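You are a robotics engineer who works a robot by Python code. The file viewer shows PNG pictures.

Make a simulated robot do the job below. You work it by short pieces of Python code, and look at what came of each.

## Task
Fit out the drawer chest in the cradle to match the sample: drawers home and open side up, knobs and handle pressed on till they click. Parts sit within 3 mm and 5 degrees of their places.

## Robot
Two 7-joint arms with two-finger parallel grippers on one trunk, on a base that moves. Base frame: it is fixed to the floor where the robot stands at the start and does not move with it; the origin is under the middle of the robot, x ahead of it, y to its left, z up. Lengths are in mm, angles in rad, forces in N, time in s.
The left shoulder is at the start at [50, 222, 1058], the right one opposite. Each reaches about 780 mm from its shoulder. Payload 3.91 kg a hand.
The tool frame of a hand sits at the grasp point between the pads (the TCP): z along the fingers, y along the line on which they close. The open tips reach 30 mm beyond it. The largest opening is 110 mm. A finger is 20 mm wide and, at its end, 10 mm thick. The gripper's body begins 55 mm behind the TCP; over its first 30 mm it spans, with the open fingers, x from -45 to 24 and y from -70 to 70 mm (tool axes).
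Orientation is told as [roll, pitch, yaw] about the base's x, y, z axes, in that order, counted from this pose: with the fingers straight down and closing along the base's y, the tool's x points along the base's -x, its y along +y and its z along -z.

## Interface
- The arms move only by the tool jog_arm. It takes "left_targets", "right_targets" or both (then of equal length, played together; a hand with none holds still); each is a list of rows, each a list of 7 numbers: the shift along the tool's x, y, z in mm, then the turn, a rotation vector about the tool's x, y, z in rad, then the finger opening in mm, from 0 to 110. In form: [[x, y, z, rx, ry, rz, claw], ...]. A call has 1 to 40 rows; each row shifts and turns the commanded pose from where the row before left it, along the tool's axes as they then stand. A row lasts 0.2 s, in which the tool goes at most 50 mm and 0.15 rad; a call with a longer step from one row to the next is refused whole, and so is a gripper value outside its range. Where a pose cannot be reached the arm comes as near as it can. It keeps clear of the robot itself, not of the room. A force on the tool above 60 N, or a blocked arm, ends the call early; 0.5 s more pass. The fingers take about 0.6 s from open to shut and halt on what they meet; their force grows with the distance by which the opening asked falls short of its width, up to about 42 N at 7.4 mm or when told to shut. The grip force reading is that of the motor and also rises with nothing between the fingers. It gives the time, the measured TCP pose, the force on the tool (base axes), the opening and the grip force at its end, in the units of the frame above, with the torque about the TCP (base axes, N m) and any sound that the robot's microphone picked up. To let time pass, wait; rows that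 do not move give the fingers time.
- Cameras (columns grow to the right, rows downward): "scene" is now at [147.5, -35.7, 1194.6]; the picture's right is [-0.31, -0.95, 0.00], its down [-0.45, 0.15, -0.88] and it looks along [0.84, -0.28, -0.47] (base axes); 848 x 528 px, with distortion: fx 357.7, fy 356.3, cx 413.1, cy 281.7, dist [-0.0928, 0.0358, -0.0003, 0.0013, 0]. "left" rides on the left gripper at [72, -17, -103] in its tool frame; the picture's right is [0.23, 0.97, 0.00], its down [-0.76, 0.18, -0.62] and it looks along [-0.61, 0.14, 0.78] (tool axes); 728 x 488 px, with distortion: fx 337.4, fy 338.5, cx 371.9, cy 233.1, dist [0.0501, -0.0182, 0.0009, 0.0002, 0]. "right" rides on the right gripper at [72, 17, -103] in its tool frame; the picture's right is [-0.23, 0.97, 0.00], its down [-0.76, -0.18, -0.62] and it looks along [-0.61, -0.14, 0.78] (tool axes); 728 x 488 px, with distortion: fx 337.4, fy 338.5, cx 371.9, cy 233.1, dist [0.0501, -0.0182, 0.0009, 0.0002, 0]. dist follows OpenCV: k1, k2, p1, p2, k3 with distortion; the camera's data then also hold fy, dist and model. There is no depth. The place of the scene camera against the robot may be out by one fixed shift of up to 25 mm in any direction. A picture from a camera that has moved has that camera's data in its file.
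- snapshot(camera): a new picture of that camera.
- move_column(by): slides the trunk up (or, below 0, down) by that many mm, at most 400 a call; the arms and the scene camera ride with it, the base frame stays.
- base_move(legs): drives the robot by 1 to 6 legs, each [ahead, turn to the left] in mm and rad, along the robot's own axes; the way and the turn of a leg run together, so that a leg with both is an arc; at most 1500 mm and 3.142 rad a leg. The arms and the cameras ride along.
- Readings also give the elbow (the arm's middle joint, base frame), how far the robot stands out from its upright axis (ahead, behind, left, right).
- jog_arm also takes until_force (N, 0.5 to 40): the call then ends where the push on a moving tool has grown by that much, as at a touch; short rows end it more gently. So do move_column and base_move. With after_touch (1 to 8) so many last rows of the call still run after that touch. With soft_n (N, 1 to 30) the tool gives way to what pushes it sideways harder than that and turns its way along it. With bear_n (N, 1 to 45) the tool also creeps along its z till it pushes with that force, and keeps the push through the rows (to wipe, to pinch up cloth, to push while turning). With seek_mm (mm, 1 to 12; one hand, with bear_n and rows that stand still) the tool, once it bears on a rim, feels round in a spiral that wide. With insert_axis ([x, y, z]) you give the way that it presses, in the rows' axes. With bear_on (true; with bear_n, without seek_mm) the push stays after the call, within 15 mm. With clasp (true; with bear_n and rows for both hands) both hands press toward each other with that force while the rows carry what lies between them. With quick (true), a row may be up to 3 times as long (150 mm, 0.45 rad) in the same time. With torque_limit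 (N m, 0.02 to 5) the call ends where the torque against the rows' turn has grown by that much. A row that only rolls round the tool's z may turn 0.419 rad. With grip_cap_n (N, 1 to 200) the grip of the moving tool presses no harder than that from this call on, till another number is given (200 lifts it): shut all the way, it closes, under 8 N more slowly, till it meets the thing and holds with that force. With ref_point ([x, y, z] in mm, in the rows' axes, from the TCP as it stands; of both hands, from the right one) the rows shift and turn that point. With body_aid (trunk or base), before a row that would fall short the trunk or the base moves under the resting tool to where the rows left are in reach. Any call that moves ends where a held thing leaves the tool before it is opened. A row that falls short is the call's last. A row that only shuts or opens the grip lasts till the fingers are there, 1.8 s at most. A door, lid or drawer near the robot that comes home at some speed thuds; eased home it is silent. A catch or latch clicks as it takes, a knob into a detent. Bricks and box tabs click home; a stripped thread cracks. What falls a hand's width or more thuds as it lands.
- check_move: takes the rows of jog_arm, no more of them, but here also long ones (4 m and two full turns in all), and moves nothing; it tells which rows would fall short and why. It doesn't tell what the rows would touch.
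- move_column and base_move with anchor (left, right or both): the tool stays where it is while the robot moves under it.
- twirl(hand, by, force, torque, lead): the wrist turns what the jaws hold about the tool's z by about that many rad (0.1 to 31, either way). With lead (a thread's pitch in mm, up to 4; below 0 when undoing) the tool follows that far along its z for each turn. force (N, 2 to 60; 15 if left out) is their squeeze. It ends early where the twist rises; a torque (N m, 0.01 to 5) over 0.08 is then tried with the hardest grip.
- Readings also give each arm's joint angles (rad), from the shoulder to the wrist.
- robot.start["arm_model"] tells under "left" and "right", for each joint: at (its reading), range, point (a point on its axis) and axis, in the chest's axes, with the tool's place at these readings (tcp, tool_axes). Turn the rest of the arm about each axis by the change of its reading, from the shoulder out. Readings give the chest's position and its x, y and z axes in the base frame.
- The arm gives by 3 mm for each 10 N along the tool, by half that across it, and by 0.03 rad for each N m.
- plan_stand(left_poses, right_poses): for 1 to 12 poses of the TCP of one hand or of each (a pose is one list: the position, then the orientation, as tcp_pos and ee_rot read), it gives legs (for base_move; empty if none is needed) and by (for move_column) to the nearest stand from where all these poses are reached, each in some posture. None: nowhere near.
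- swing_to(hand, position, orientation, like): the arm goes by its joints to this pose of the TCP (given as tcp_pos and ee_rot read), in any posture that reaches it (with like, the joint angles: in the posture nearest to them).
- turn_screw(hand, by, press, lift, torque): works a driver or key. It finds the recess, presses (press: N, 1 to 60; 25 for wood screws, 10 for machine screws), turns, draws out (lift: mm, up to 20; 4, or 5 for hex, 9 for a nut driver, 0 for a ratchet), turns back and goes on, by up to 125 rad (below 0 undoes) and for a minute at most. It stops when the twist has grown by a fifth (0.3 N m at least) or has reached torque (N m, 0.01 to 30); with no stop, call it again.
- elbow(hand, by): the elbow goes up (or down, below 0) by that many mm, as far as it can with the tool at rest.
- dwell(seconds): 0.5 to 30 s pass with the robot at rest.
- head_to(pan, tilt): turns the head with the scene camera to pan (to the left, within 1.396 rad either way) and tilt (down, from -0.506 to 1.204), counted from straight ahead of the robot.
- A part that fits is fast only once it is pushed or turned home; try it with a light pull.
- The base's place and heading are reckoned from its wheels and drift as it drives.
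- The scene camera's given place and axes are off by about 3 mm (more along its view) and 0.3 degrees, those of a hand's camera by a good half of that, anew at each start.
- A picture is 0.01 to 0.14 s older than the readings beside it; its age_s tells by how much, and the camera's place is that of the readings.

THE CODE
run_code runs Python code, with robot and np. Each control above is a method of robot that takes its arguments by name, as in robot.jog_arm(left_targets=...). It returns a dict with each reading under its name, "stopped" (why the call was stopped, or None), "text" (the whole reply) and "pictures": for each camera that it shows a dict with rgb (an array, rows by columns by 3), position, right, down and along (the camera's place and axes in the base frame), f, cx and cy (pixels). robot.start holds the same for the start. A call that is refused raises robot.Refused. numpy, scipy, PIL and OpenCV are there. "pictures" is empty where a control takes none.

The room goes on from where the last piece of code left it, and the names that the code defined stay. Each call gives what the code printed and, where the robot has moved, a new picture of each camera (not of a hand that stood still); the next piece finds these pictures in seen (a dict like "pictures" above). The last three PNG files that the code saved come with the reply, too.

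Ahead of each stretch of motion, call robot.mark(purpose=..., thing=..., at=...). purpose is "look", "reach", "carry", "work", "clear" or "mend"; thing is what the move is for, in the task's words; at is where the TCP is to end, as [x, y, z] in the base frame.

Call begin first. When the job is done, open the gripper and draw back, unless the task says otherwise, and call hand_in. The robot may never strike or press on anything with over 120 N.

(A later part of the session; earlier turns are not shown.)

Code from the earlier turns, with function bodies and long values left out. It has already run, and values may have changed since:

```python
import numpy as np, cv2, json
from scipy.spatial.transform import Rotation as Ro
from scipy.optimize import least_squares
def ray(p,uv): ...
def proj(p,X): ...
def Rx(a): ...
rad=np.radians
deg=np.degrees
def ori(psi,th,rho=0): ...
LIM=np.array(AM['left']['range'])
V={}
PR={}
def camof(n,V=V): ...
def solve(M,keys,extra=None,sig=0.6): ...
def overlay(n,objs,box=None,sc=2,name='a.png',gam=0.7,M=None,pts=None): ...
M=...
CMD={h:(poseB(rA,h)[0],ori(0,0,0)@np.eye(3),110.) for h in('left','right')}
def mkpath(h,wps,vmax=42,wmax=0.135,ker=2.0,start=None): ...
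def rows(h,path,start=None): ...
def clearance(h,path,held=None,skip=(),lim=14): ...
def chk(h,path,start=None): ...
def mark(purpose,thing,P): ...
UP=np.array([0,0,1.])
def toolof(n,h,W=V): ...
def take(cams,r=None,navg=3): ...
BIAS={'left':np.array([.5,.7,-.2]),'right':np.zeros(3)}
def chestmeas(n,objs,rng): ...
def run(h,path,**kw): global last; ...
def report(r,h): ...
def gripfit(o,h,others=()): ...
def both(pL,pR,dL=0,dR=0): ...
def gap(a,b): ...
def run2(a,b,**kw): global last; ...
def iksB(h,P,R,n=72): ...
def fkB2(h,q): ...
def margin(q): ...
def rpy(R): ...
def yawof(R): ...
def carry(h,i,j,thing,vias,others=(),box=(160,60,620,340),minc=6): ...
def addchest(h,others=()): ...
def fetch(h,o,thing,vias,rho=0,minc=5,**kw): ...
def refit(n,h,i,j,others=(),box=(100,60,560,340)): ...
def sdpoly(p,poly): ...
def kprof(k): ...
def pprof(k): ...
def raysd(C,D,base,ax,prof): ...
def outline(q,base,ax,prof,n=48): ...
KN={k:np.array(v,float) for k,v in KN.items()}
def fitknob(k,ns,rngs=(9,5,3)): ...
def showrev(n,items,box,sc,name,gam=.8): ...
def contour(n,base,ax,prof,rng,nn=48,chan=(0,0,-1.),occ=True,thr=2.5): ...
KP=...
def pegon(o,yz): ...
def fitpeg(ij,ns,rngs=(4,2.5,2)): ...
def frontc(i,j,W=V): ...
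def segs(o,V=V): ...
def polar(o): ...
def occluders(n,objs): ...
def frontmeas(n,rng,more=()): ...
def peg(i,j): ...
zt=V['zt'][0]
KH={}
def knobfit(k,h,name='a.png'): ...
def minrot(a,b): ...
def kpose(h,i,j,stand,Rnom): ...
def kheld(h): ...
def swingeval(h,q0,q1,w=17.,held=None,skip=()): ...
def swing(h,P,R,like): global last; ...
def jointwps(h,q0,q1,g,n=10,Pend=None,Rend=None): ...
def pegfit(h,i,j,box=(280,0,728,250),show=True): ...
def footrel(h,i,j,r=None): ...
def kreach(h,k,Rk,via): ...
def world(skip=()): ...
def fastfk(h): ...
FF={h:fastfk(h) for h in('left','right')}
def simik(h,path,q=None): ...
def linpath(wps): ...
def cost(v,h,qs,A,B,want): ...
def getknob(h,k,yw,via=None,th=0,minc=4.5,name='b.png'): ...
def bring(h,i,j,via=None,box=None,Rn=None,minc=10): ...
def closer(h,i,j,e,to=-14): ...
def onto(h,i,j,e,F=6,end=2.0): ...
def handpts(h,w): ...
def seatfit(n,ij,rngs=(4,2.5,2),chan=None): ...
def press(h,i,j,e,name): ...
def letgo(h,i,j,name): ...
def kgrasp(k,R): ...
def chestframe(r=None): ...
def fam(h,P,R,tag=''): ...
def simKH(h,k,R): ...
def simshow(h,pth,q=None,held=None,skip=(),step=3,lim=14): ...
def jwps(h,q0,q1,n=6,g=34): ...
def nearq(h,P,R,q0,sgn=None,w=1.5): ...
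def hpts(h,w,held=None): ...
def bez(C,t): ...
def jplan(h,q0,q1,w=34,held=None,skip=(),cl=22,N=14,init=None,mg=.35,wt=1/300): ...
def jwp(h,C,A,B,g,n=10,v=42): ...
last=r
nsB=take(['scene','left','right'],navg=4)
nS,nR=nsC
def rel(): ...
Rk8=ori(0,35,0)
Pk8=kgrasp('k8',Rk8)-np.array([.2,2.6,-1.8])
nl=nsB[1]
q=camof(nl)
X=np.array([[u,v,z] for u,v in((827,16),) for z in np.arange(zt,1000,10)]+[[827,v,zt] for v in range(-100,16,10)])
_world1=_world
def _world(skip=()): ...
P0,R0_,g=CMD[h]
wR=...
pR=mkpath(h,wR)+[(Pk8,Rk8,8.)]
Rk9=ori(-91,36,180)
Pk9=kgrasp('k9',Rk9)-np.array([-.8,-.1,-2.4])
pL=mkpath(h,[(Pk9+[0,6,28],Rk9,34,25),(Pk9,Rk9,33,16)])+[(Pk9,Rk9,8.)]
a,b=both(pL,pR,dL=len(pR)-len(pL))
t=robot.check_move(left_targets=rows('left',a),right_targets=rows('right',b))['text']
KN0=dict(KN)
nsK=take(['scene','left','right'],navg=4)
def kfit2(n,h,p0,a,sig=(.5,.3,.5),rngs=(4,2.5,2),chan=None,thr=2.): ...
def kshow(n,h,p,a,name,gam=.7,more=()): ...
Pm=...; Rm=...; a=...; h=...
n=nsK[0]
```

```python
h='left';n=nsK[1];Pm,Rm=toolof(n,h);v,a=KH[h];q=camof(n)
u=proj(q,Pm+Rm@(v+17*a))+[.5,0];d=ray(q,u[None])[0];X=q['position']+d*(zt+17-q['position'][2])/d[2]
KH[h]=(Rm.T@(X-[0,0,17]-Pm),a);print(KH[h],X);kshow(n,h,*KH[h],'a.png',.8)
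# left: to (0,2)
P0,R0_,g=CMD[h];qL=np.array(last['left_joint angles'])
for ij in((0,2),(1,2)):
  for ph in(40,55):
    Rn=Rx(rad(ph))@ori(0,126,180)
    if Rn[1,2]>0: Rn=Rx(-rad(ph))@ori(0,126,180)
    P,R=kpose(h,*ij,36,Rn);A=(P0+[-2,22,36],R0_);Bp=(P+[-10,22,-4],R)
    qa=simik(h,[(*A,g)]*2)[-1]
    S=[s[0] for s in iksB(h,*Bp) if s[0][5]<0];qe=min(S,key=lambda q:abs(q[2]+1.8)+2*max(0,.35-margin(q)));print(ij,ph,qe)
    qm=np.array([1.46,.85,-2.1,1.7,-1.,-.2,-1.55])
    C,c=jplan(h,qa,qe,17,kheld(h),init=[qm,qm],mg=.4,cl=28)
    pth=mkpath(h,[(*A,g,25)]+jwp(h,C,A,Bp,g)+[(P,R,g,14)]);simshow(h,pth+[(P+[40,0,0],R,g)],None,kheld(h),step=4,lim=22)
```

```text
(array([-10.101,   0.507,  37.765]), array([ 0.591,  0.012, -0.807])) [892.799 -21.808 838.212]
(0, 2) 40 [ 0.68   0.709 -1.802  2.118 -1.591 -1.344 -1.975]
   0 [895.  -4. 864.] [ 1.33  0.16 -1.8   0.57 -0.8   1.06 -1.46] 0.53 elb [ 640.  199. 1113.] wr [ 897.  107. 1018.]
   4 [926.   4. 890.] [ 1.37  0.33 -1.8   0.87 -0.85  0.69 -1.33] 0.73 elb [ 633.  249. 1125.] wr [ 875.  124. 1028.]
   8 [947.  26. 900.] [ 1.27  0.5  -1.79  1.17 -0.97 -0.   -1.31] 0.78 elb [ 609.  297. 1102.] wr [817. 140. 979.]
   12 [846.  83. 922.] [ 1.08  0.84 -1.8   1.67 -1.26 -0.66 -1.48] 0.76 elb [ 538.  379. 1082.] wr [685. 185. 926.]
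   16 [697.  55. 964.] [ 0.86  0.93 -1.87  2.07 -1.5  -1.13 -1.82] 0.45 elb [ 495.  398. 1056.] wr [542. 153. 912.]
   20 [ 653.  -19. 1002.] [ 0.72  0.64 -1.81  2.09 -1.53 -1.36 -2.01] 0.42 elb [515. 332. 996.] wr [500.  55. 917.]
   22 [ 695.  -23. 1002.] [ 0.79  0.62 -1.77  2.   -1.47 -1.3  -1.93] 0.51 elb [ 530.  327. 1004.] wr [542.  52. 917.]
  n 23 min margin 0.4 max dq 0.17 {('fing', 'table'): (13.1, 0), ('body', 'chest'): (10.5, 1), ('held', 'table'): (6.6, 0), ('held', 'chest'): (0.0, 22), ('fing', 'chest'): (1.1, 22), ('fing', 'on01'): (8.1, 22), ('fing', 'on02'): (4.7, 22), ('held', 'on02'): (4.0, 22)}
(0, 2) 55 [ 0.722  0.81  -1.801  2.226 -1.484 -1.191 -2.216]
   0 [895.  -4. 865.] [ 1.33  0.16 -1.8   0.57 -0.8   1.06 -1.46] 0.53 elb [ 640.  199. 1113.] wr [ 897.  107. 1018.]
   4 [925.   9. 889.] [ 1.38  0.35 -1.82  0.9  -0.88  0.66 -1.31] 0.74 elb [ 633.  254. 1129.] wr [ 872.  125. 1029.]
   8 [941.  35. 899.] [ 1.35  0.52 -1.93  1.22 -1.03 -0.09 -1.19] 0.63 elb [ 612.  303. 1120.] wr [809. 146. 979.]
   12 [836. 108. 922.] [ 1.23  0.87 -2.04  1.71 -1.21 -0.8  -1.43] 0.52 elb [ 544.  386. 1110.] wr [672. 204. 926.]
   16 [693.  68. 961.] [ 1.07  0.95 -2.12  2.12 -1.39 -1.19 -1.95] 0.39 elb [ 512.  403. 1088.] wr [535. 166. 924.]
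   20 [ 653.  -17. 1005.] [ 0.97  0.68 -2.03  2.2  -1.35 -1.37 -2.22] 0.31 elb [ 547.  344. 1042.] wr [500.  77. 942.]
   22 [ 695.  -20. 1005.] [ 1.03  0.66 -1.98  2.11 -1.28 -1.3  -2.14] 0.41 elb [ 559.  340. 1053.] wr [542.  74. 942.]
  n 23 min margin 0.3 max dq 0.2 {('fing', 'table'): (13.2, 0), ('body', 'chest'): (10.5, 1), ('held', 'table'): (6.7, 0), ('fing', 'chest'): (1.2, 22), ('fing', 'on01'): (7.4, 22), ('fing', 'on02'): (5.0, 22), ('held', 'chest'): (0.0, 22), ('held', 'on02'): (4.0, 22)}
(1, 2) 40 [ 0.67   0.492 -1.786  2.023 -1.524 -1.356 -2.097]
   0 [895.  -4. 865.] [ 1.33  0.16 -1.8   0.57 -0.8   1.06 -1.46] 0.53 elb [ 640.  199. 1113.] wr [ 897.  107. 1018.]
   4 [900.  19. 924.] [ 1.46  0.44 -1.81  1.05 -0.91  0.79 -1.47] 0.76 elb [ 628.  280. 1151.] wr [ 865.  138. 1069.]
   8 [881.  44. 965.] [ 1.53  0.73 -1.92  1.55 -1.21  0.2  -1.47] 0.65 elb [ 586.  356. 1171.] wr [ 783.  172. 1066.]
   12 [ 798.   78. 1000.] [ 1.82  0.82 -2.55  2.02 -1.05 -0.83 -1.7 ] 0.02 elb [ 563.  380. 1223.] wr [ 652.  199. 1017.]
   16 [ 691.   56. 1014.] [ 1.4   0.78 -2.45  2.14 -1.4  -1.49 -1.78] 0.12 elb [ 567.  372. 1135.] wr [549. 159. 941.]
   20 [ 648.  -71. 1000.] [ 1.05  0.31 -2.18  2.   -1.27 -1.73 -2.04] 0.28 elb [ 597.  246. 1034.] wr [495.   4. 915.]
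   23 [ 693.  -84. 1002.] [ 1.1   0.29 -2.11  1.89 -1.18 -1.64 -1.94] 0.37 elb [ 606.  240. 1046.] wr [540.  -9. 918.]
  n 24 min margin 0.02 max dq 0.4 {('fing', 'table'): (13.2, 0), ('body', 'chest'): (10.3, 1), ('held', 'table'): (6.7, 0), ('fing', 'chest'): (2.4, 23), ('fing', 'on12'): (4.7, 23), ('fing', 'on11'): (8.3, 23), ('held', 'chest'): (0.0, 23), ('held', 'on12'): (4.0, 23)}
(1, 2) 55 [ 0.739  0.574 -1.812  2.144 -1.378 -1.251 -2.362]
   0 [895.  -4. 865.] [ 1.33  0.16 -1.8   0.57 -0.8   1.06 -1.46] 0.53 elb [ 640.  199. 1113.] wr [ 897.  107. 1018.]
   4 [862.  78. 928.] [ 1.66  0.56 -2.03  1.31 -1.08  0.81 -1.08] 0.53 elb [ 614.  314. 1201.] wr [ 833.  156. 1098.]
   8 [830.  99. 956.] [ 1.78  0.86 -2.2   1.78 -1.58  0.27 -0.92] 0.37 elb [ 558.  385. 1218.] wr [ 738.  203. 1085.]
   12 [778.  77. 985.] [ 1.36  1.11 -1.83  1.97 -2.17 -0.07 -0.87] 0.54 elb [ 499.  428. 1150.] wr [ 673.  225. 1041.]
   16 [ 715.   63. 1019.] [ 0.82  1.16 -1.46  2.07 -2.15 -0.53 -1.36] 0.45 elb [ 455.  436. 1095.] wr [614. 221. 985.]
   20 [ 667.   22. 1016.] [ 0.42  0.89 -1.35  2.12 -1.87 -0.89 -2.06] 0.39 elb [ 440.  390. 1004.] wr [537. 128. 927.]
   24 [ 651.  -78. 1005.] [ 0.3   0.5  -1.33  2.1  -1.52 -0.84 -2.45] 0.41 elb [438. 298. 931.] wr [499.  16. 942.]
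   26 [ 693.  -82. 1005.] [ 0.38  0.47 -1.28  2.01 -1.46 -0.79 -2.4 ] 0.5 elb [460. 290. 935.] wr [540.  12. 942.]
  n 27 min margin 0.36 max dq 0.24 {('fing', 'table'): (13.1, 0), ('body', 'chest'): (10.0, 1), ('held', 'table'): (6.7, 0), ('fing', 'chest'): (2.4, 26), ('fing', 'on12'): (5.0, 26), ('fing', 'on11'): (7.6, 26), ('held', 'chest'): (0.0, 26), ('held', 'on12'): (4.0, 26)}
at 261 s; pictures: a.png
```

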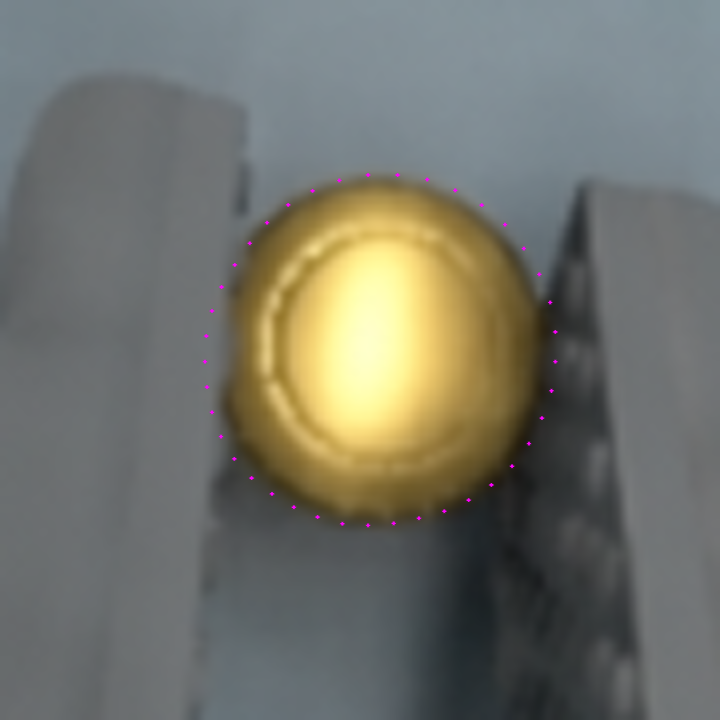

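```python
h='left';P0,R0_,g=CMD[h];BIAS[h]=np.array([-.4,1.2,-1.])
Rn=Rx(rad(45))@ori(0,126,180)
if Rn[1,2]>0: Rn=Rx(-rad(45))@ori(0,126,180)
P,R=kpose(h,0,2,34,Rn);P=P-BIAS[h];A=(P0+[1,48,34],R0_);Bp=(P+[-6,30,-4],R)
qa=simik(h,[(*A,g)]*2)[-1]
S=[s[0] for s in iksB(h,*Bp) if s[0][5]<0];qe=min(S,key=lambda q:abs(q[2]+1.85)+2*max(0,.35-margin(q)))
qm=np.array([1.4,.9,-2.0,1.8,-1.1,-.2,-1.55])
C,c=jplan(h,qa,qe,17,kheld(h),init=[qm,qm],mg=.4,cl=28,wt=1/70)
pth=mkpath(h,[(P0+[0,8,16],R0_,g,20),(*A,g,30)]+jwp(h,C,A,Bp,g)+[(P,R,g,14)]);simshow(h,pth,None,kheld(h),step=2,lim=25);print(chk(h,pth+[(P+[40,0,0],R,g)])['text'])
```

```text
0 [895.  -5. 864.] [ 1.33  0.16 -1.8   0.56 -0.8   1.06 -1.46] 0.53 elb [ 640.  198. 1112.] wr [ 897.  106. 1017.]
   2 [896.  26. 888.] [ 1.39  0.28 -1.81  0.69 -0.81  1.07 -1.44] 0.66 elb [ 638.  233. 1129.] wr [ 897.  138. 1042.]
   4 [894.  38. 914.] [ 1.44  0.41 -1.8   0.93 -0.86  0.96 -1.52] 0.77 elb [ 630.  272. 1147.] wr [ 880.  152. 1065.]
   6 [889.  36. 938.] [ 1.48  0.53 -1.79  1.15 -0.94  0.79 -1.62] 0.78 elb [ 618.  303. 1158.] wr [ 854.  156. 1082.]
   8 [876.  40. 948.] [ 1.49  0.66 -1.81  1.41 -1.08  0.53 -1.66] 0.75 elb [ 598.  339. 1162.] wr [ 812.  165. 1076.]
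   10 [861.  48. 950.] [ 1.58  0.75 -2.03  1.63 -1.38  0.13 -1.45] 0.53 elb [ 583.  360. 1181.] wr [ 763.  174. 1054.]
   12 [844.  57. 954.] [ 1.92  0.5  -2.7   1.79 -0.96 -0.63 -1.61] -0.14 elb [ 609.  305. 1260.] wr [ 715.  178. 1024.]
   14 [823.  66. 962.] [ 1.83  0.54 -2.7   1.9  -0.87 -1.   -1.85] -0.14 elb [ 609.  315. 1236.] wr [670. 176. 991.]
   16 [790.  74. 972.] [ 1.68  0.58 -2.65  1.97 -0.92 -1.35 -1.95] -0.08 elb [ 607.  327. 1197.] wr [626. 167. 957.]
   18 [745.  75. 980.] [ 1.5   0.59 -2.58  2.02 -1.04 -1.66 -1.97] -0.02 elb [ 604.  327. 1152.] wr [579. 150. 926.]
   20 [691.  51. 987.] [ 1.35  0.53 -2.53  2.08 -1.18 -1.86 -1.95] 0.04 elb [ 606.  311. 1114.] wr [530. 119. 912.]
   22 [ 655.    6. 1000.] [ 1.3   0.43 -2.49  2.14 -1.22 -1.88 -1.93] 0.08 elb [ 614.  284. 1099.] wr [502.  86. 922.]
   24 [ 656.  -19. 1004.] [ 1.29  0.37 -2.43  2.12 -1.18 -1.86 -1.95] 0.13 elb [ 620.  265. 1094.] wr [503.  62. 926.]
   25 [ 657.  -23. 1004.] [ 1.29  0.36 -2.42  2.12 -1.17 -1.86 -1.96] 0.14 elb [ 620.  263. 1094.] wr [504.  59. 926.]
  n 26 min margin -0.17 max dq 0.71 {('fing', 'table'): (12.2, 0), ('body', 'chest'): (11.3, 0), ('held', 'table'): (5.7, 0), ('fing', 'chest'): (24.9, 20), ('held', 'chest'): (22.1, 21)}
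every row is in reach
at 261 s; pictures: scene
```

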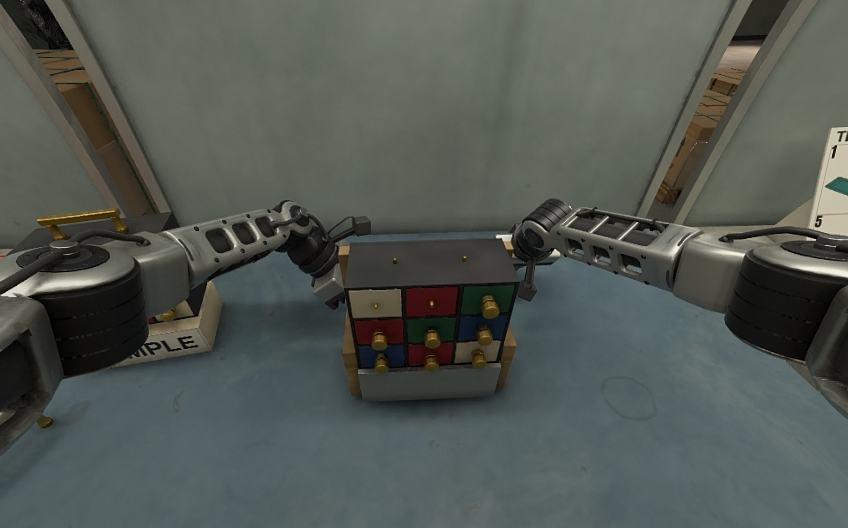

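```python
def jplan(h,q0,B,q1,w=34,held=None,skip=(),cl=22,N=14,init=None,mg=.35,wt=1/150,wn=12,nf=30):
    O=[(t,Rb,np.array(lo,float),np.array(hi,float)) for bs in world(skip).values() for t,Rb,lo,hi in bs];pts=hpts(h,w,held);o,Ax=chestframe();ts=np.linspace(0,1,N+1)
    T_=np.array([a[0] for a in O]);Rb_=np.array([a[1] for a in O]);lo_=np.array([a[2] for a in O])[:,None];hi_=np.array([a[3] for a in O])[:,None]
    def dist(q):
        P,R,jp,_=FF[h](q);P=Ax@P+o;R=Ax@R
        X=np.vstack([pts@R.T+P,(jp[3]+np.linspace(0,1,4)[:,None]*(jp[5]-jp[3]))@Ax.T+o])
        Y=(X[None]-T_[:,None])@Rb_;d=np.maximum(lo_-Y,Y-hi_);d=np.linalg.norm(np.maximum(d,0),axis=2)+np.minimum(d.max(2),0);d[:,-4:]-=60
        return P,R,d.min(1)
    def null(q):
        Pq,Rq,p_,axs=FF[h](q);J=np.vstack([np.cross(axs,Pq-p_).T/200,axs.T]);v=np.linalg.svd(J)[2][-1];return v
    d0=dist(q0)[2];d1=dist(q1)[2]
    need=[np.minimum(cl,np.minimum(d0+150*t,d1+150*(1-t))) for t in ts]
    def f(x):
        Q=bez([q0,x[:7],x[7:14],x[14:]],ts);dQ=np.diff(Q,axis=0);r=[dQ.ravel()*np.sqrt(N)];Ps=[]
        for q,nd in zip(Q,need):
            P,R,d=dist(q);Ps.append(P);r.append(np.maximum(nd-d,0)*.25);r.append(np.maximum(mg-np.minimum(q-LIM[:,0],LIM[:,1]-q),0)*5)
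        r.append((P-B[0])*.5);r.append(Ro.from_matrix(R@B[1].T).as_rotvec()*100)
        for q,d in zip((Q[1:]+Q[:-1])/2,dQ): v=null(q);r.append(v*(v@d)*wn)
        r.append(np.diff(Ps,axis=0).ravel()*np.sqrt(N)*wt);return np.concatenate(r)
    x0=np.r_[init[0],init[1],q1] if init is not None else np.r_[q0+(q1-q0)/3,q0+(q1-q0)*2/3,q1]
    so=least_squares(f,x0,x_scale=1.,max_nfev=nf,ftol=1e-3);return [q0,so.x[:7],so.x[7:14],so.x[14:]],so.cost
qm=np.array([1.3,.85,-1.85,1.7,-1.1,-.2,-1.5])
for wt in(1/70,1/110):
    C,c=jplan(h,qa,Bp,qe,17,kheld(h),init=[qm,qm],mg=.4,cl=28,wt=wt);print(c,np.round(C[-1],2))
    pth=mkpath(h,[(P0+[0,8,16],R0_,g,20),(*A,g,30)]+jwp(h,C,A,Bp,g,n=16)+[(P,R,g,14)]);simshow(h,pth,None,kheld(h),step=2,lim=25)
```

```text
19.64855575148827 [ 0.83  0.74 -1.93  2.15 -1.51 -1.38 -2.02]
   0 [895.  -5. 864.] [ 1.33  0.16 -1.8   0.56 -0.8   1.06 -1.46] 0.53 elb [ 640.  198. 1112.] wr [ 897.  106. 1017.]
   2 [895.  27. 889.] [ 1.4   0.29 -1.81  0.72 -0.81  1.06 -1.42] 0.68 elb [ 638.  236. 1131.] wr [ 895.  138. 1043.]
   4 [880.  49. 921.] [ 1.55  0.52 -1.93  1.19 -0.97  0.77 -1.19] 0.64 elb [ 620.  301. 1174.] wr [ 848.  151. 1078.]
   6 [852.  64. 933.] [ 1.63  0.71 -2.03  1.54 -1.19  0.45 -1.11] 0.53 elb [ 591.  350. 1191.] wr [ 786.  172. 1074.]
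   8 [828.  71. 939.] [ 1.63  0.83 -2.09  1.73 -1.38  0.21 -1.17] 0.48 elb [ 566.  379. 1189.] wr [ 742.  192. 1057.]
   10 [805.  73. 945.] [ 1.67  0.9  -2.22  1.84 -1.48 -0.06 -1.31] 0.35 elb [ 550.  394. 1194.] wr [ 707.  209. 1038.]
   12 [783.  74. 952.] [ 1.66  0.94 -2.31  1.91 -1.53 -0.3  -1.52] 0.26 elb [ 540.  403. 1190.] wr [ 678.  219. 1016.]
   14 [759.  74. 958.] [ 1.58  0.99 -2.31  1.96 -1.63 -0.5  -1.72] 0.25 elb [ 527.  412. 1175.] wr [650. 226. 992.]
   16 [729.  71. 966.] [ 1.46  1.02 -2.3   1.99 -1.72 -0.73 -1.94] 0.27 elb [ 519.  416. 1156.] wr [620. 226. 964.]
   18 [695.  59. 977.] [ 1.29  0.98 -2.25  2.02 -1.75 -1.02 -2.14] 0.31 elb [ 520.  410. 1126.] wr [583. 205. 932.]
   20 [672.  42. 988.] [ 1.14  0.89 -2.19  2.05 -1.68 -1.23 -2.18] 0.38 elb [ 528.  393. 1093.] wr [550. 167. 914.]
   22 [661.  26. 995.] [ 1.04  0.81 -2.13  2.09 -1.6  -1.36 -2.13] 0.42 elb [ 534.  375. 1067.] wr [526. 131. 912.]
   24 [654.  12. 999.] [ 0.96  0.73 -2.07  2.14 -1.5  -1.44 -2.05] 0.38 elb [ 538.  357. 1045.] wr [505. 100. 918.]
   26 [ 654.  -10. 1003.] [ 0.93  0.65 -2.03  2.13 -1.43 -1.46 -2.05] 0.38 elb [ 546.  336. 1031.] wr [501.  72. 925.]
   28 [ 657.  -23. 1004.] [ 0.93  0.6  -2.01  2.12 -1.41 -1.46 -2.07] 0.4 elb [ 551.  325. 1027.] wr [504.  59. 926.]
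   28 [ 657.  -23. 1004.] [ 0.93  0.6  -2.01  2.12 -1.41 -1.46 -2.07] 0.4 elb [ 551.  325. 1027.] wr [504.  59. 926.]
  n 29 min margin 0.25 max dq 0.26 {('fing', 'table'): (12.2, 0), ('body', 'chest'): (11.3, 0), ('held', 'table'): (5.7, 0), ('cam', 'chest'): (22.6, 5), ('held', 'chest'): (24.4, 19)}
12.180146302314943 [ 0.79  0.75 -1.89  2.15 -1.53 -1.35 -2.02]
   0 [895.  -5. 864.] [ 1.33  0.16 -1.8   0.56 -0.8   1.06 -1.46] 0.53 elb [ 640.  198. 1112.] wr [ 897.  106. 1017.]
   2 [895.  27. 889.] [ 1.4   0.28 -1.81  0.71 -0.81  1.07 -1.43] 0.68 elb [ 638.  235. 1131.] wr [ 896.  138. 1044.]
   4 [876.  49. 927.] [ 1.54  0.5  -1.89  1.13 -0.94  0.89 -1.35] 0.68 elb [ 623.  296. 1172.] wr [ 858.  151. 1086.]
   6 [846.  65. 941.] [ 1.62  0.7  -1.96  1.51 -1.15  0.61 -1.3 ] 0.6 elb [ 592.  349. 1191.] wr [ 796.  171. 1090.]
   8 [818.  72. 943.] [ 1.6   0.86 -2.02  1.75 -1.34  0.31 -1.33] 0.55 elb [ 560.  385. 1185.] wr [ 741.  194. 1067.]
   10 [790.  74. 946.] [ 1.58  0.97 -2.11  1.89 -1.53 -0.02 -1.35] 0.45 elb [ 536.  406. 1178.] wr [ 694.  212. 1035.]
   12 [759.  73. 952.] [ 1.58  1.   -2.28  1.97 -1.54 -0.41 -1.54] 0.29 elb [ 526.  413. 1175.] wr [650. 222. 998.]
   14 [725.  69. 961.] [ 1.42  1.03 -2.27  2.02 -1.63 -0.74 -1.69] 0.3 elb [ 516.  418. 1148.] wr [607. 219. 960.]
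   16 [690.  57. 973.] [ 1.22  0.97 -2.22  2.06 -1.64 -1.06 -1.84] 0.35 elb [ 519.  408. 1114.] wr [565. 192. 927.]
   18 [665.  34. 988.] [ 1.05  0.84 -2.14  2.1  -1.57 -1.32 -1.96] 0.41 elb [ 530.  382. 1072.] wr [527. 141. 914.]
   20 [ 653.    4. 1000.] [ 0.94  0.7  -2.05  2.14 -1.47 -1.45 -2.02] 0.37 elb [ 540.  349. 1038.] wr [502.  88. 922.]
   22 [ 656.  -19. 1004.] [ 0.92  0.62 -2.01  2.12 -1.41 -1.46 -2.07] 0.39 elb [ 550.  328. 1028.] wr [503.  62. 926.]
   23 [ 657.  -23. 1004.] [ 0.92  0.61 -2.01  2.12 -1.41 -1.46 -2.07] 0.4 elb [ 551.  325. 1026.] wr [504.  59. 926.]
  n 24 min margin 0.29 max dq 0.24 {('fing', 'table'): (12.2, 0), ('body', 'chest'): (11.3, 0), ('held', 'table'): (5.7, 0), ('held', 'chest'): (24.9, 17)}
at 261 s; pictures: none, as the robot has not moved
```

```python
t=chk(h,pth+[(P+[40,0,0],R,g)])['text'];print(t);assert 'every row' in t
mark('carry','knob',P+[34,0,0]);r=run(h,pth)
e=pegfit(h,0,2,box=(200,30,560,290))
```

```text
left hand would fall short: row 19, 20, 21, 22, 23, 24 (row 19: the arm would meet the robot's body; short by 8.0 mm and 0.052 rad; another posture of the arm reaches the last pose; with body_aid the robot looks for a place from which the rows are in reach)
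Traceback (most recent call last):
  File "code131", line 2, in <module>
    t=chk(h,pth+[(P+[40,0,0],R,g)])['text'];print(t);assert 'every row' in t
                                                            ^^^^^^^^^^^^^^^^
AssertionError
at 261 s; pictures: scene
```

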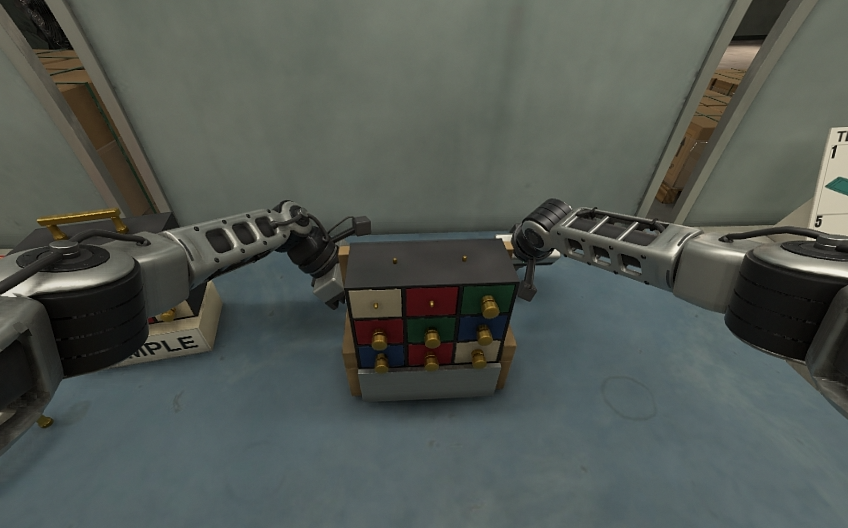

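```python
cands={}
def mk(C,A,Bp,P,R): return mkpath(h,[(P0+[0,8,16],R0_,g,20),(*A,g,30)]+jwp(h,C,A,Bp,g,n=16)+[(P,R,g,14)])
for tag,qm,wt,wn in(('a',[1.3,.85,-1.85,1.7,-1.1,-.2,-1.5],1/70,12),('b',[1.3,.85,-1.85,1.7,-1.1,-.2,-1.5],1/200,12),('c',[1.46,.85,-2.1,1.7,-1.,-.2,-1.55],1/150,25)):
    C,c=jplan(h,qa,Bp,qe,17,kheld(h),init=[np.array(qm)]*2,mg=.4,cl=28,wt=wt,wn=wn);p_=mk(C,A,Bp,P,R);cands[tag]=p_
    Q=simik(h,p_);i=np.argmin(np.abs(Q[:,5]));print(tag,len(p_),'cross at',i,np.round(p_[i][0]),np.round(Q[i],2),'end',np.round(Q[-1],2),'maxu',max(p[0][0] for p in p_).round(),chk(h,p_+[(P+[40,0,0],R,g)])['text'])
```

```text
a 29 cross at 10 [805.  73. 945.] [ 1.67  0.9  -2.22  1.84 -1.48 -0.06 -1.31] end [ 0.93  0.6  -2.01  2.12 -1.41 -1.46 -2.07] maxu 895.0 left hand would fall short: row 18, 19, 20, 28 (row 18: joint 7 at its end (1 is at the shoulder); short by 7.0 mm and 0.052 rad; another posture of the arm reaches the last pose; with body_aid the robot looks for a place from which the rows are in reach)
b 26 cross at 12 [840.  63. 999.] [ 1.71  0.87 -2.14  1.8  -1.46 -0.07 -1.57] end [ 0.97  0.59 -2.06  2.12 -1.38 -1.5  -2.06] maxu 902.0 every row is in reach
c 27 cross at 11 [825.  72. 956.] [ 1.53  0.92 -2.01  1.79 -1.51  0.02 -1.59] end [ 0.9   0.62 -1.97  2.12 -1.42 -1.43 -2.08] maxu 895.0 left hand would fall short: row 18, 19, 20, 21, 22 (row 18: joint 7 at its end (1 is at the shoulder); short by 10.0 mm and 0.07 rad; another posture of the arm reaches the last pose; with body_aid the robot looks for a place from which the rows are in reach)
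at 261 s; pictures: scene
```

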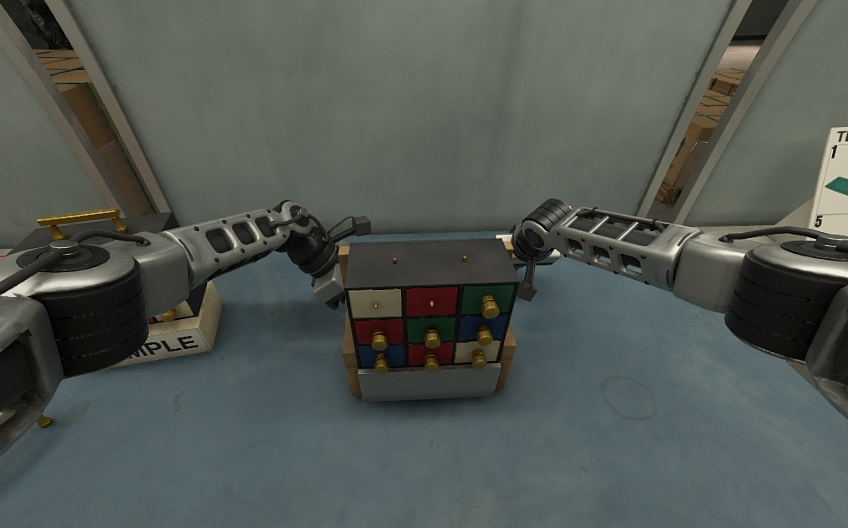

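```python
def pert(p_,ic,rv,w=6):
    return [(P_,R_@Ro.from_rotvec(np.array(rv)*np.exp(-((i-ic)/w)**2)*(1 if i<len(p_)-3 else 0)).as_matrix(),g_) for i,(P_,R_,g_) in enumerate(p_)]
pb=cands['b'];simshow(h,pb,None,kheld(h),step=2,lim=25)
for ax in(0,1):
    for d in(-.16,-.08,-.04,.04,.08,.16):
        rv=np.zeros(3);rv[ax]=d;p_=pert(pb,12,rv);Q=simik(h,p_)
        print(ax,d,np.round(Q[-1],2),round(np.abs(np.diff(Q,axis=0)).max(),2),chk(h,p_+[(P+[40,0,0],R,g)])['text'][:110])
```

```text
0 [895.  -5. 864.] [ 1.33  0.16 -1.8   0.56 -0.8   1.06 -1.46] 0.53 elb [ 640.  198. 1112.] wr [ 897.  106. 1017.]
   2 [896.  26. 888.] [ 1.39  0.27 -1.81  0.69 -0.81  1.07 -1.44] 0.66 elb [ 639.  233. 1129.] wr [ 897.  138. 1042.]
   4 [900.  42. 910.] [ 1.46  0.4  -1.83  0.91 -0.89  0.94 -1.48] 0.73 elb [ 632.  268. 1150.] wr [ 881.  149. 1066.]
   6 [901.  44. 932.] [ 1.52  0.5  -1.86  1.15 -1.02  0.74 -1.51] 0.7 elb [ 622.  298. 1168.] wr [ 855.  150. 1083.]
   8 [891.  48. 955.] [ 1.57  0.63 -1.89  1.38 -1.16  0.53 -1.55] 0.67 elb [ 604.  330. 1180.] wr [ 819.  159. 1091.]
   10 [870.  52. 978.] [ 1.59  0.77 -1.92  1.6  -1.31  0.29 -1.59] 0.64 elb [ 580.  364. 1185.] wr [ 777.  176. 1089.]
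   12 [840.  63. 999.] [ 1.71  0.87 -2.14  1.8  -1.46 -0.07 -1.57] 0.42 elb [ 556.  388. 1205.] wr [ 730.  199. 1073.]
   14 [ 805.   85. 1009.] [ 1.69  1.   -2.25  1.94 -1.46 -0.42 -1.76] 0.31 elb [ 526.  413. 1195.] wr [ 681.  226. 1039.]
   16 [763. 114. 990.] [ 1.49  1.09 -2.27  1.99 -1.55 -0.81 -1.87] 0.29 elb [ 503.  427. 1161.] wr [625. 244. 975.]
   18 [716.  93. 966.] [ 1.23  0.98 -2.25  2.01 -1.54 -1.18 -1.95] 0.32 elb [ 518.  409. 1115.] wr [571. 205. 917.]
   20 [679.  45. 977.] [ 1.07  0.82 -2.17  2.08 -1.49 -1.38 -1.98] 0.39 elb [ 536.  377. 1074.] wr [530. 141. 908.]
   22 [654.   5. 999.] [ 0.98  0.68 -2.1   2.14 -1.44 -1.49 -2.02] 0.37 elb [ 549.  345. 1044.] wr [502.  87. 921.]
   24 [ 656.  -19. 1004.] [ 0.97  0.6  -2.06  2.12 -1.39 -1.5  -2.06] 0.39 elb [ 558.  324. 1034.] wr [503.  62. 926.]
   25 [ 657.  -23. 1004.] [ 0.97  0.59 -2.06  2.12 -1.38 -1.5  -2.06] 0.4 elb [ 560.  321. 1033.] wr [504.  59. 926.]
  n 26 min margin 0.29 max dq 0.23 {('fing', 'table'): (12.2, 0), ('body', 'chest'): (11.3, 0), ('held', 'table'): (5.7, 0), ('cam', 'chest'): (19.7, 7), ('held', 'chest'): (23.7, 20)}
0 -0.16 [-0.34  0.23 -0.59  2.12 -2.74 -0.31 -1.34] 0.54 every row is in reach
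0 -0.08 [-0.27  0.32 -0.68  2.12 -2.39 -0.38 -1.64] 0.45 every row is in reach
0 -0.04 [-0.23  0.36 -0.72  2.12 -2.27 -0.42 -1.74] 0.43 every row is in reach
0 0.04 [ 0.89  0.62 -1.97  2.12 -1.42 -1.43 -2.08] 0.21 every row is in reach
0 0.08 [ 0.87  0.62 -1.95  2.12 -1.43 -1.41 -2.08] 0.2 left hand would fall short: row 20, 21, 22, 23, 24, 25, 26 (row 20: the arm would meet the robot's body; short
0 0.16 [ 0.86  0.63 -1.94  2.12 -1.44 -1.4  -2.08] 0.18 left hand would fall short: row 19, 20, 22, 23, 24, 25, 26 (row 19: the arm would meet the robot's body; short
1 -0.16 [-0.48 -0.03 -0.4   2.12 -3.8  -0.35 -0.39] 0.53 every row is in reach
1 -0.08 [-0.41  0.11 -0.5   2.12 -3.26 -0.29 -0.87] 0.6 every row is in reach
1 -0.04 [-0.35  0.21 -0.57  2.12 -2.83 -0.3  -1.26] 0.46 every row is in reach
1 0.04 [-0.49 -0.07 -0.38  2.12 -0.76  0.38 -3.45] 0.44 left hand would fall short: row 20, 21, 22, 23, 24, 25, 26 (row 20: the arm would meet the robot's body; short
1 0.08 [-0.47 -0.02 -0.4   2.12 -0.62  0.35 -3.56] 0.4 left hand would fall short: row 20, 21, 22, 23, 24, 25, 26 (row 20: the arm would meet the robot's body; short
1 0.16 [-0.45  0.04 -0.44  2.12 -0.42  0.31 -3.74] 0.35 left hand would fall short: row 20, 21, 22, 23, 24, 25, 26 (row 20: the arm would meet the robot's body; short
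at 261 s; pictures: scene
```

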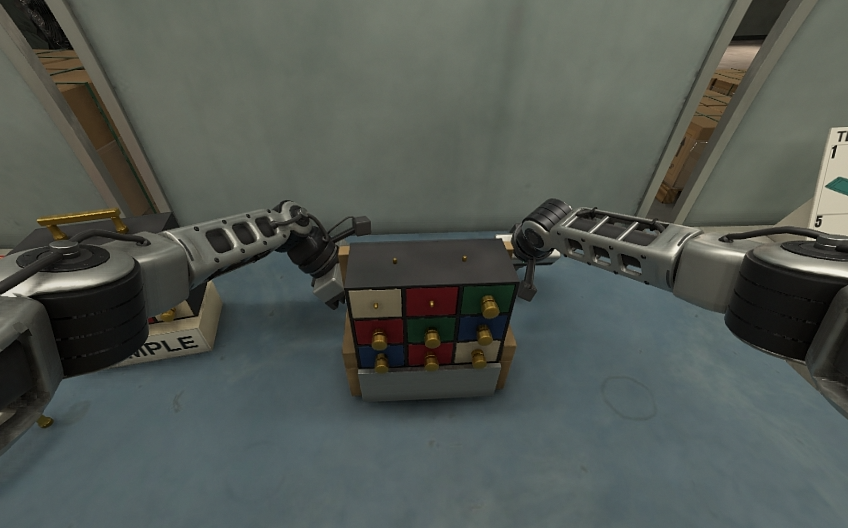

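```python
S=[s[0] for s in iksB(h,*Bp) if s[0][5]>0];qe2=min(S,key=lambda q:abs(q[2]+1.75)+2*max(0,.35-margin(q)));print(qa,qe2)
for qm in([1.3,.9,-1.85,1.7,.4,.8,-.3],):
    C,c=jplan(h,qa,Bp,qe2,17,kheld(h),init=[np.array(qm)]*2,mg=.35,cl=28,wt=1/110,wn=12,nf=40);p_=mk(C,A,Bp,P,R);cands['p']=p_;print(c,np.round(C,2))
    simshow(h,p_,None,kheld(h),step=2,lim=25);print([np.round(p[1][:,2],2) for p in p_[::3]]);print(chk(h,p_+[(P+[40,0,0],R,g)])['text'])
```

```text
[ 1.398  0.304 -1.803  0.702 -0.801  1.097 -1.447] [ 0.619  0.779 -1.699  2.153  1.551  1.216  1.118]
17.425647160198352 [[ 1.4   0.3  -1.8   0.7  -0.8   1.1  -1.45]
 [ 2.11  1.06 -2.14  2.41 -1.45  0.84 -0.57]
 [ 1.39  1.15 -1.99  1.43  0.23  0.48  0.23]
 [ 0.68  0.77 -1.76  2.15  1.57  1.26  1.12]]
   0 [895.  -5. 864.] [ 1.33  0.16 -1.8   0.56 -0.8   1.06 -1.46] 0.53 elb [ 640.  198. 1112.] wr [ 897.  106. 1017.]
   2 [894.  28. 890.] [ 1.4   0.29 -1.81  0.72 -0.81  1.07 -1.42] 0.68 elb [ 638.  236. 1132.] wr [ 895.  139. 1045.]
   4 [854.  62. 936.] [ 1.58  0.53 -1.91  1.17 -0.9   1.   -1.16] 0.65 elb [ 619.  304. 1183.] wr [ 854.  160. 1098.]
   6 [798.  73. 958.] [ 1.68  0.71 -1.97  1.5  -0.9   0.92 -0.86] 0.59 elb [ 589.  352. 1205.] wr [ 803.  179. 1116.]
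   8 [764.  72. 964.] [ 1.69  0.81 -1.99  1.63 -0.82  0.88 -0.67] 0.58 elb [ 571.  373. 1205.] wr [ 776.  192. 1111.]
   10 [739.  68. 968.] [ 1.67  0.87 -1.99  1.7  -0.71  0.85 -0.51] 0.57 elb [ 559.  386. 1199.] wr [ 758.  202. 1101.]
   12 [721.  62. 970.] [ 1.64  0.91 -2.    1.75 -0.6   0.82 -0.38] 0.57 elb [ 550.  395. 1193.] wr [ 745.  210. 1088.]
   14 [707.  56. 973.] [ 1.61  0.94 -1.99  1.78 -0.47  0.81 -0.26] 0.57 elb [ 543.  401. 1185.] wr [ 734.  215. 1074.]
   16 [695.  50. 976.] [ 1.56  0.96 -1.99  1.79 -0.34  0.8  -0.15] 0.57 elb [ 538.  405. 1177.] wr [ 725.  219. 1059.]
   18 [687.  44. 979.] [ 1.51  0.98 -1.99  1.81 -0.21  0.79 -0.05] 0.58 elb [ 534.  407. 1169.] wr [ 716.  221. 1043.]
   20 [681.  38. 983.] [ 1.46  0.98 -1.98  1.81 -0.07  0.8   0.05] 0.59 elb [ 531.  408. 1160.] wr [ 707.  222. 1027.]
   22 [676.  33. 986.] [ 1.41  0.99 -1.97  1.82  0.07  0.81  0.15] 0.6 elb [ 529.  409. 1150.] wr [ 697.  220. 1010.]
   24 [672.  27. 990.] [ 1.35  0.98 -1.96  1.83  0.21  0.82  0.24] 0.61 elb [ 527.  408. 1140.] wr [687. 217. 994.]
   26 [670.  22. 993.] [ 1.29  0.98 -1.95  1.84  0.36  0.84  0.33] 0.62 elb [ 526.  407. 1129.] wr [675. 212. 978.]
   28 [668.  18. 997.] [ 1.23  0.96 -1.94  1.85  0.5   0.87  0.42] 0.63 elb [ 525.  405. 1118.] wr [662. 205. 962.]
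   30 [ 667.   14. 1000.] [ 1.17  0.95 -1.92  1.86  0.64  0.9   0.51] 0.64 elb [ 523.  402. 1107.] wr [648. 196. 947.]
   32 [ 666.   11. 1003.] [ 1.11  0.93 -1.91  1.89  0.77  0.94  0.59] 0.63 elb [ 522.  399. 1095.] wr [632. 185. 935.]
   34 [ 666.    9. 1006.] [ 1.04  0.91 -1.9   1.91  0.91  0.98  0.68] 0.6 elb [ 520.  395. 1082.] wr [614. 172. 924.]
   36 [ 665.    7. 1007.] [ 0.98  0.89 -1.88  1.94  1.04  1.03  0.76] 0.57 elb [ 517.  390. 1069.] wr [594. 158. 916.]
   38 [ 664.    6. 1007.] [ 0.91  0.86 -1.86  1.98  1.17  1.08  0.85] 0.54 elb [ 514.  385. 1056.] wr [574. 143. 910.]
   40 [ 662.    6. 1007.] [ 0.85  0.84 -1.84  2.02  1.3   1.13  0.93] 0.49 elb [ 510.  379. 1042.] wr [552. 127. 909.]
   42 [ 658.    6. 1004.] [ 0.78  0.81 -1.82  2.07  1.42  1.2   1.01] 0.44 elb [ 504.  373. 1028.] wr [529. 110. 911.]
   44 [ 653.    7. 1001.] [ 0.72  0.78 -1.8   2.13  1.53  1.25  1.09] 0.39 elb [ 498.  366. 1014.] wr [506.  94. 918.]
   46 [ 654.  -10. 1002.] [ 0.7   0.71 -1.77  2.13  1.61  1.27  1.08] 0.38 elb [ 503.  350. 1002.] wr [501.  72. 924.]
   48 [ 657.  -23. 1004.] [ 0.7   0.66 -1.76  2.12  1.64  1.26  1.05] 0.4 elb [508. 339. 996.] wr [504.  59. 926.]
   48 [ 657.  -23. 1004.] [ 0.7   0.66 -1.76  2.12  1.64  1.26  1.05] 0.4 elb [508. 339. 996.] wr [504.  59. 926.]
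  n 49 min margin 0.37 max dq 0.25 {('fing', 'table'): (12.2, 0), ('body', 'chest'): (11.3, 0), ('held', 'table'): (5.8, 0), ('fing', 'chest'): (23.0, 4), ('wrist', 'table'): (23.8, 39)}
[array([-0.01, -0.59, -0.81]), array([-0.01, -0.55, -0.84]), array([-0.02, -0.56, -0.83]), array([-0.08, -0.67, -0.74]), array([-0.12, -0.78, -0.62]), array([-0.15, -0.86, -0.48]), array([-0.15, -0.93, -0.34]), array([-0.12, -0.98, -0.18]), array([-0.08, -1.  , -0.02]), array([ 0.  , -0.99,  0.13]), array([ 0.1 , -0.96,  0.28]), array([ 0.23, -0.89,  0.39]), array([ 0.37, -0.8 ,  0.48]), array([ 0.53, -0.68,  0.51]), array([ 0.68, -0.55,  0.49]), array([ 0.8 , -0.44,  0.42]), array([ 0.8 , -0.43,  0.41])]
every row is in reach
at 261 s; pictures: scene
```

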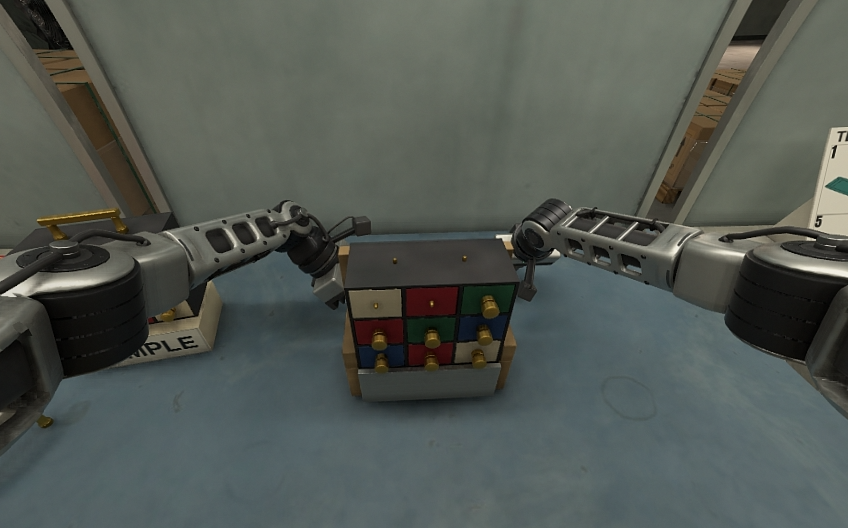

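```python
from scipy.spatial.transform import Slerp
sl=Slerp([0,1],Ro.from_matrix([R0_,R]));print(deg((Ro.from_matrix(R0_).inv()*Ro.from_matrix(R)).magnitude()))
def direct(rv=(0,0,0)):
    f=lambda t,k=1:sl(t).as_matrix()@Ro.from_rotvec(np.array(rv)*k).as_matrix()
    return mkpath(h,[(P0+[0,8,16],R0_,g,20),(P0+[0,52,42],R0_,g,30),(np.array([862,76,945.]),f(.2,.5),g),(np.array([800,84,985.]),f(.45),g),(np.array([715,72,1000.]),f(.75,.6),g),(P+[-4,36,-2],R,g),(P,R,g,14)])
p_=direct();simshow(h,p_,None,kheld(h),step=2,lim=25)
for rv in((0,0,0),(-.1,-.1,0),(-.2,0,0),(0,-.2,0),(.1,0,0),(0,.1,0),(-.2,-.2,0)):
    p_=direct(rv);Q=simik(h,p_);print(rv,len(p_),np.round(Q[-1],2),round(np.abs(np.diff(Q,axis=0)).max(),2),chk(h,p_+[(P+[40,0,0],R,g)])['text'][:110])
```

```text
98.15796654767111
   0 [895.  -5. 864.] [ 1.33  0.16 -1.8   0.56 -0.8   1.06 -1.46] 0.53 elb [ 640.  198. 1112.] wr [ 897.  106. 1017.]
   2 [895.  28. 892.] [ 1.4   0.29 -1.81  0.72 -0.81  1.07 -1.42] 0.69 elb [ 638.  238. 1132.] wr [ 895.  140. 1045.]
   4 [877.  61. 925.] [ 1.47  0.59 -1.82  1.18 -0.87  0.8  -1.34] 0.74 elb [ 609.  320. 1156.] wr [ 847.  183. 1068.]
   6 [846.  78. 955.] [ 1.53  0.84 -1.88  1.6  -1.02  0.42 -1.23] 0.69 elb [ 564.  381. 1171.] wr [ 774.  207. 1075.]
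   8 [807.  82. 979.] [ 1.9   0.87 -2.44  1.92 -1.2  -0.19 -0.97] 0.12 elb [ 548.  390. 1238.] wr [ 698.  214. 1065.]
   10 [764.  79. 991.] [ 1.95  0.84 -2.66  2.14 -0.99 -0.71 -1.31] -0.09 elb [ 550.  387. 1246.] wr [ 628.  204. 1036.]
   12 [720.  70. 999.] [ 1.74  0.84 -2.62  2.26 -1.06 -1.15 -1.54] -0.06 elb [ 559.  386. 1204.] wr [568. 184. 998.]
   14 [ 680.   39. 1001.] [ 1.43  0.68 -2.5   2.24 -1.18 -1.56 -1.77] 0.06 elb [ 587.  348. 1138.] wr [523. 135. 954.]
   16 [ 655.    5. 1003.] [ 1.25  0.51 -2.41  2.15 -1.28 -1.78 -1.95] 0.16 elb [ 601.  303. 1089.] wr [502.  87. 926.]
   18 [ 657.  -19. 1004.] [ 1.23  0.43 -2.35  2.12 -1.23 -1.78 -1.98] 0.21 elb [ 608.  283. 1081.] wr [504.  62. 926.]
   19 [ 657.  -23. 1004.] [ 1.22  0.42 -2.35  2.12 -1.23 -1.78 -1.99] 0.22 elb [ 609.  280. 1080.] wr [504.  59. 926.]
  n 20 min margin -0.09 max dq 0.45 {('fing', 'table'): (12.3, 0), ('body', 'chest'): (11.3, 0), ('held', 'table'): (5.8, 0), ('wrist', 'sample'): (9.2, 5), ('held', 'chest'): (17.3, 14)}
(0, 0, 0) 20 [ 1.22  0.42 -2.35  2.12 -1.23 -1.78 -1.99] 0.45 every row is in reach
(-0.1, -0.1, 0) 20 [ 1.06  0.54 -2.16  2.12 -4.48  1.59  1.1 ] 1.91 every row is in reach
(-0.2, 0, 0) 20 [ 1.23  0.41 -2.36  2.12 -1.22 -1.79 -1.99] 0.54 every row is in reach
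(0, -0.2, 0) 21 [ 0.35  0.66 -1.38  2.12 -4.8   0.98  1.05] 0.75 every row is in reach
(0.1, 0, 0) 20 [ 1.24  0.41 -2.36  2.12 -1.22 -1.79 -1.98] 0.42 every row is in reach
(0, 0.1, 0) 20 [ 0.84  0.63 -1.91  2.12 -1.44 -1.38 -2.08] 0.24 every row is in reach
(-0.2, -0.2, 0) 21 [ 0.36  0.67 -1.39  2.12 -4.79  0.99  1.05] 0.74 every row is in reach
at 261 s; pictures: scene
```

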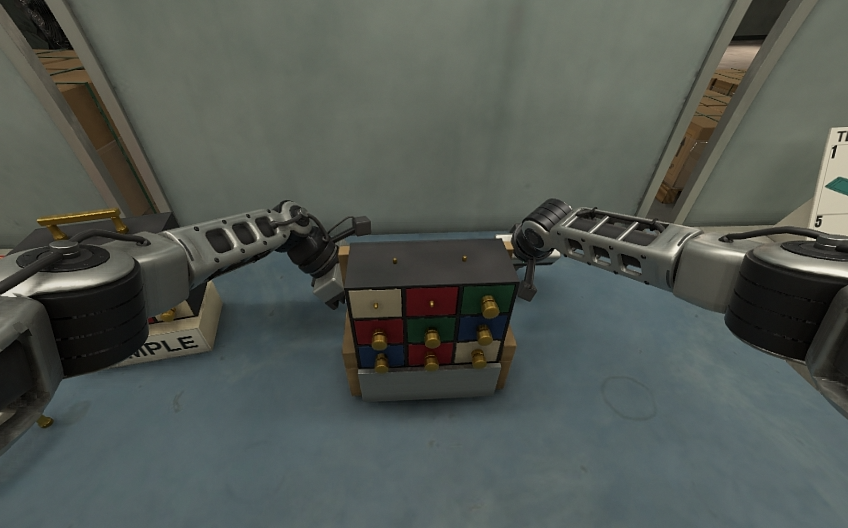

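```python
f=lambda t,k=1:sl(t).as_matrix()@Ro.from_rotvec(np.array([0,.04,0])*k).as_matrix()
pth=mkpath(h,[(P0+[0,8,16],R0_,g,20),(P0+[0,48,46],R0_,g,30),(np.array([862,64,955.]),f(.2,.5),g),(np.array([800,76,990.]),f(.45),g),(np.array([712,72,1002.]),f(.75,.6),g),(P+[-6,38,-2],R,g),(P,R,g,14)])
print(clearance(h,pth,kheld(h),lim=30));t=chk(h,pth+[(P+[40,0,0],R,g)])['text'];print(t);assert 'every row' in t
mark('carry','knob',P+[34,0,0]);r=run(h,pth)
e=pegfit(h,0,2,box=(200,30,560,290))
```

```text
{('fing', 'table'): (12.1, 0), ('body', 'chest'): (11.3, 0), ('held', 'table'): (5.6, 0), ('wrist', 'sample'): (16.0, 5), ('fing', 'chest'): (21.6, 7), ('held', 'chest'): (21.3, 15), ('held', 'on02'): (27.1, 20), ('fing', 'on01'): (29.8, 20)}
every row is in reach
left t 265.2 P [656.4, -21.6, 1003.4] err [-0.5, 1.3, -0.9] rot [-0.52, 0.46, -0.15] F [-0.5, -0.3, 0.8] T [0.0, -0.01, 0.02] w 16.4 38.7 q [0.97, 0.59, -2.05, 2.12, -1.38, -1.5, -2.05] elb [555.0, 324.0, 1029.0]
L60 313 res 0.30592203919102456 n [ 0.211  0.516  0.898 -0.001 -0.     0.001] sd [0.283 0.258 0.291] 
 foot rel. peg root [-32.558   0.804   1.423] axis [0.196 0.149]
at 265 s; pictures: scene, left, a.png
```

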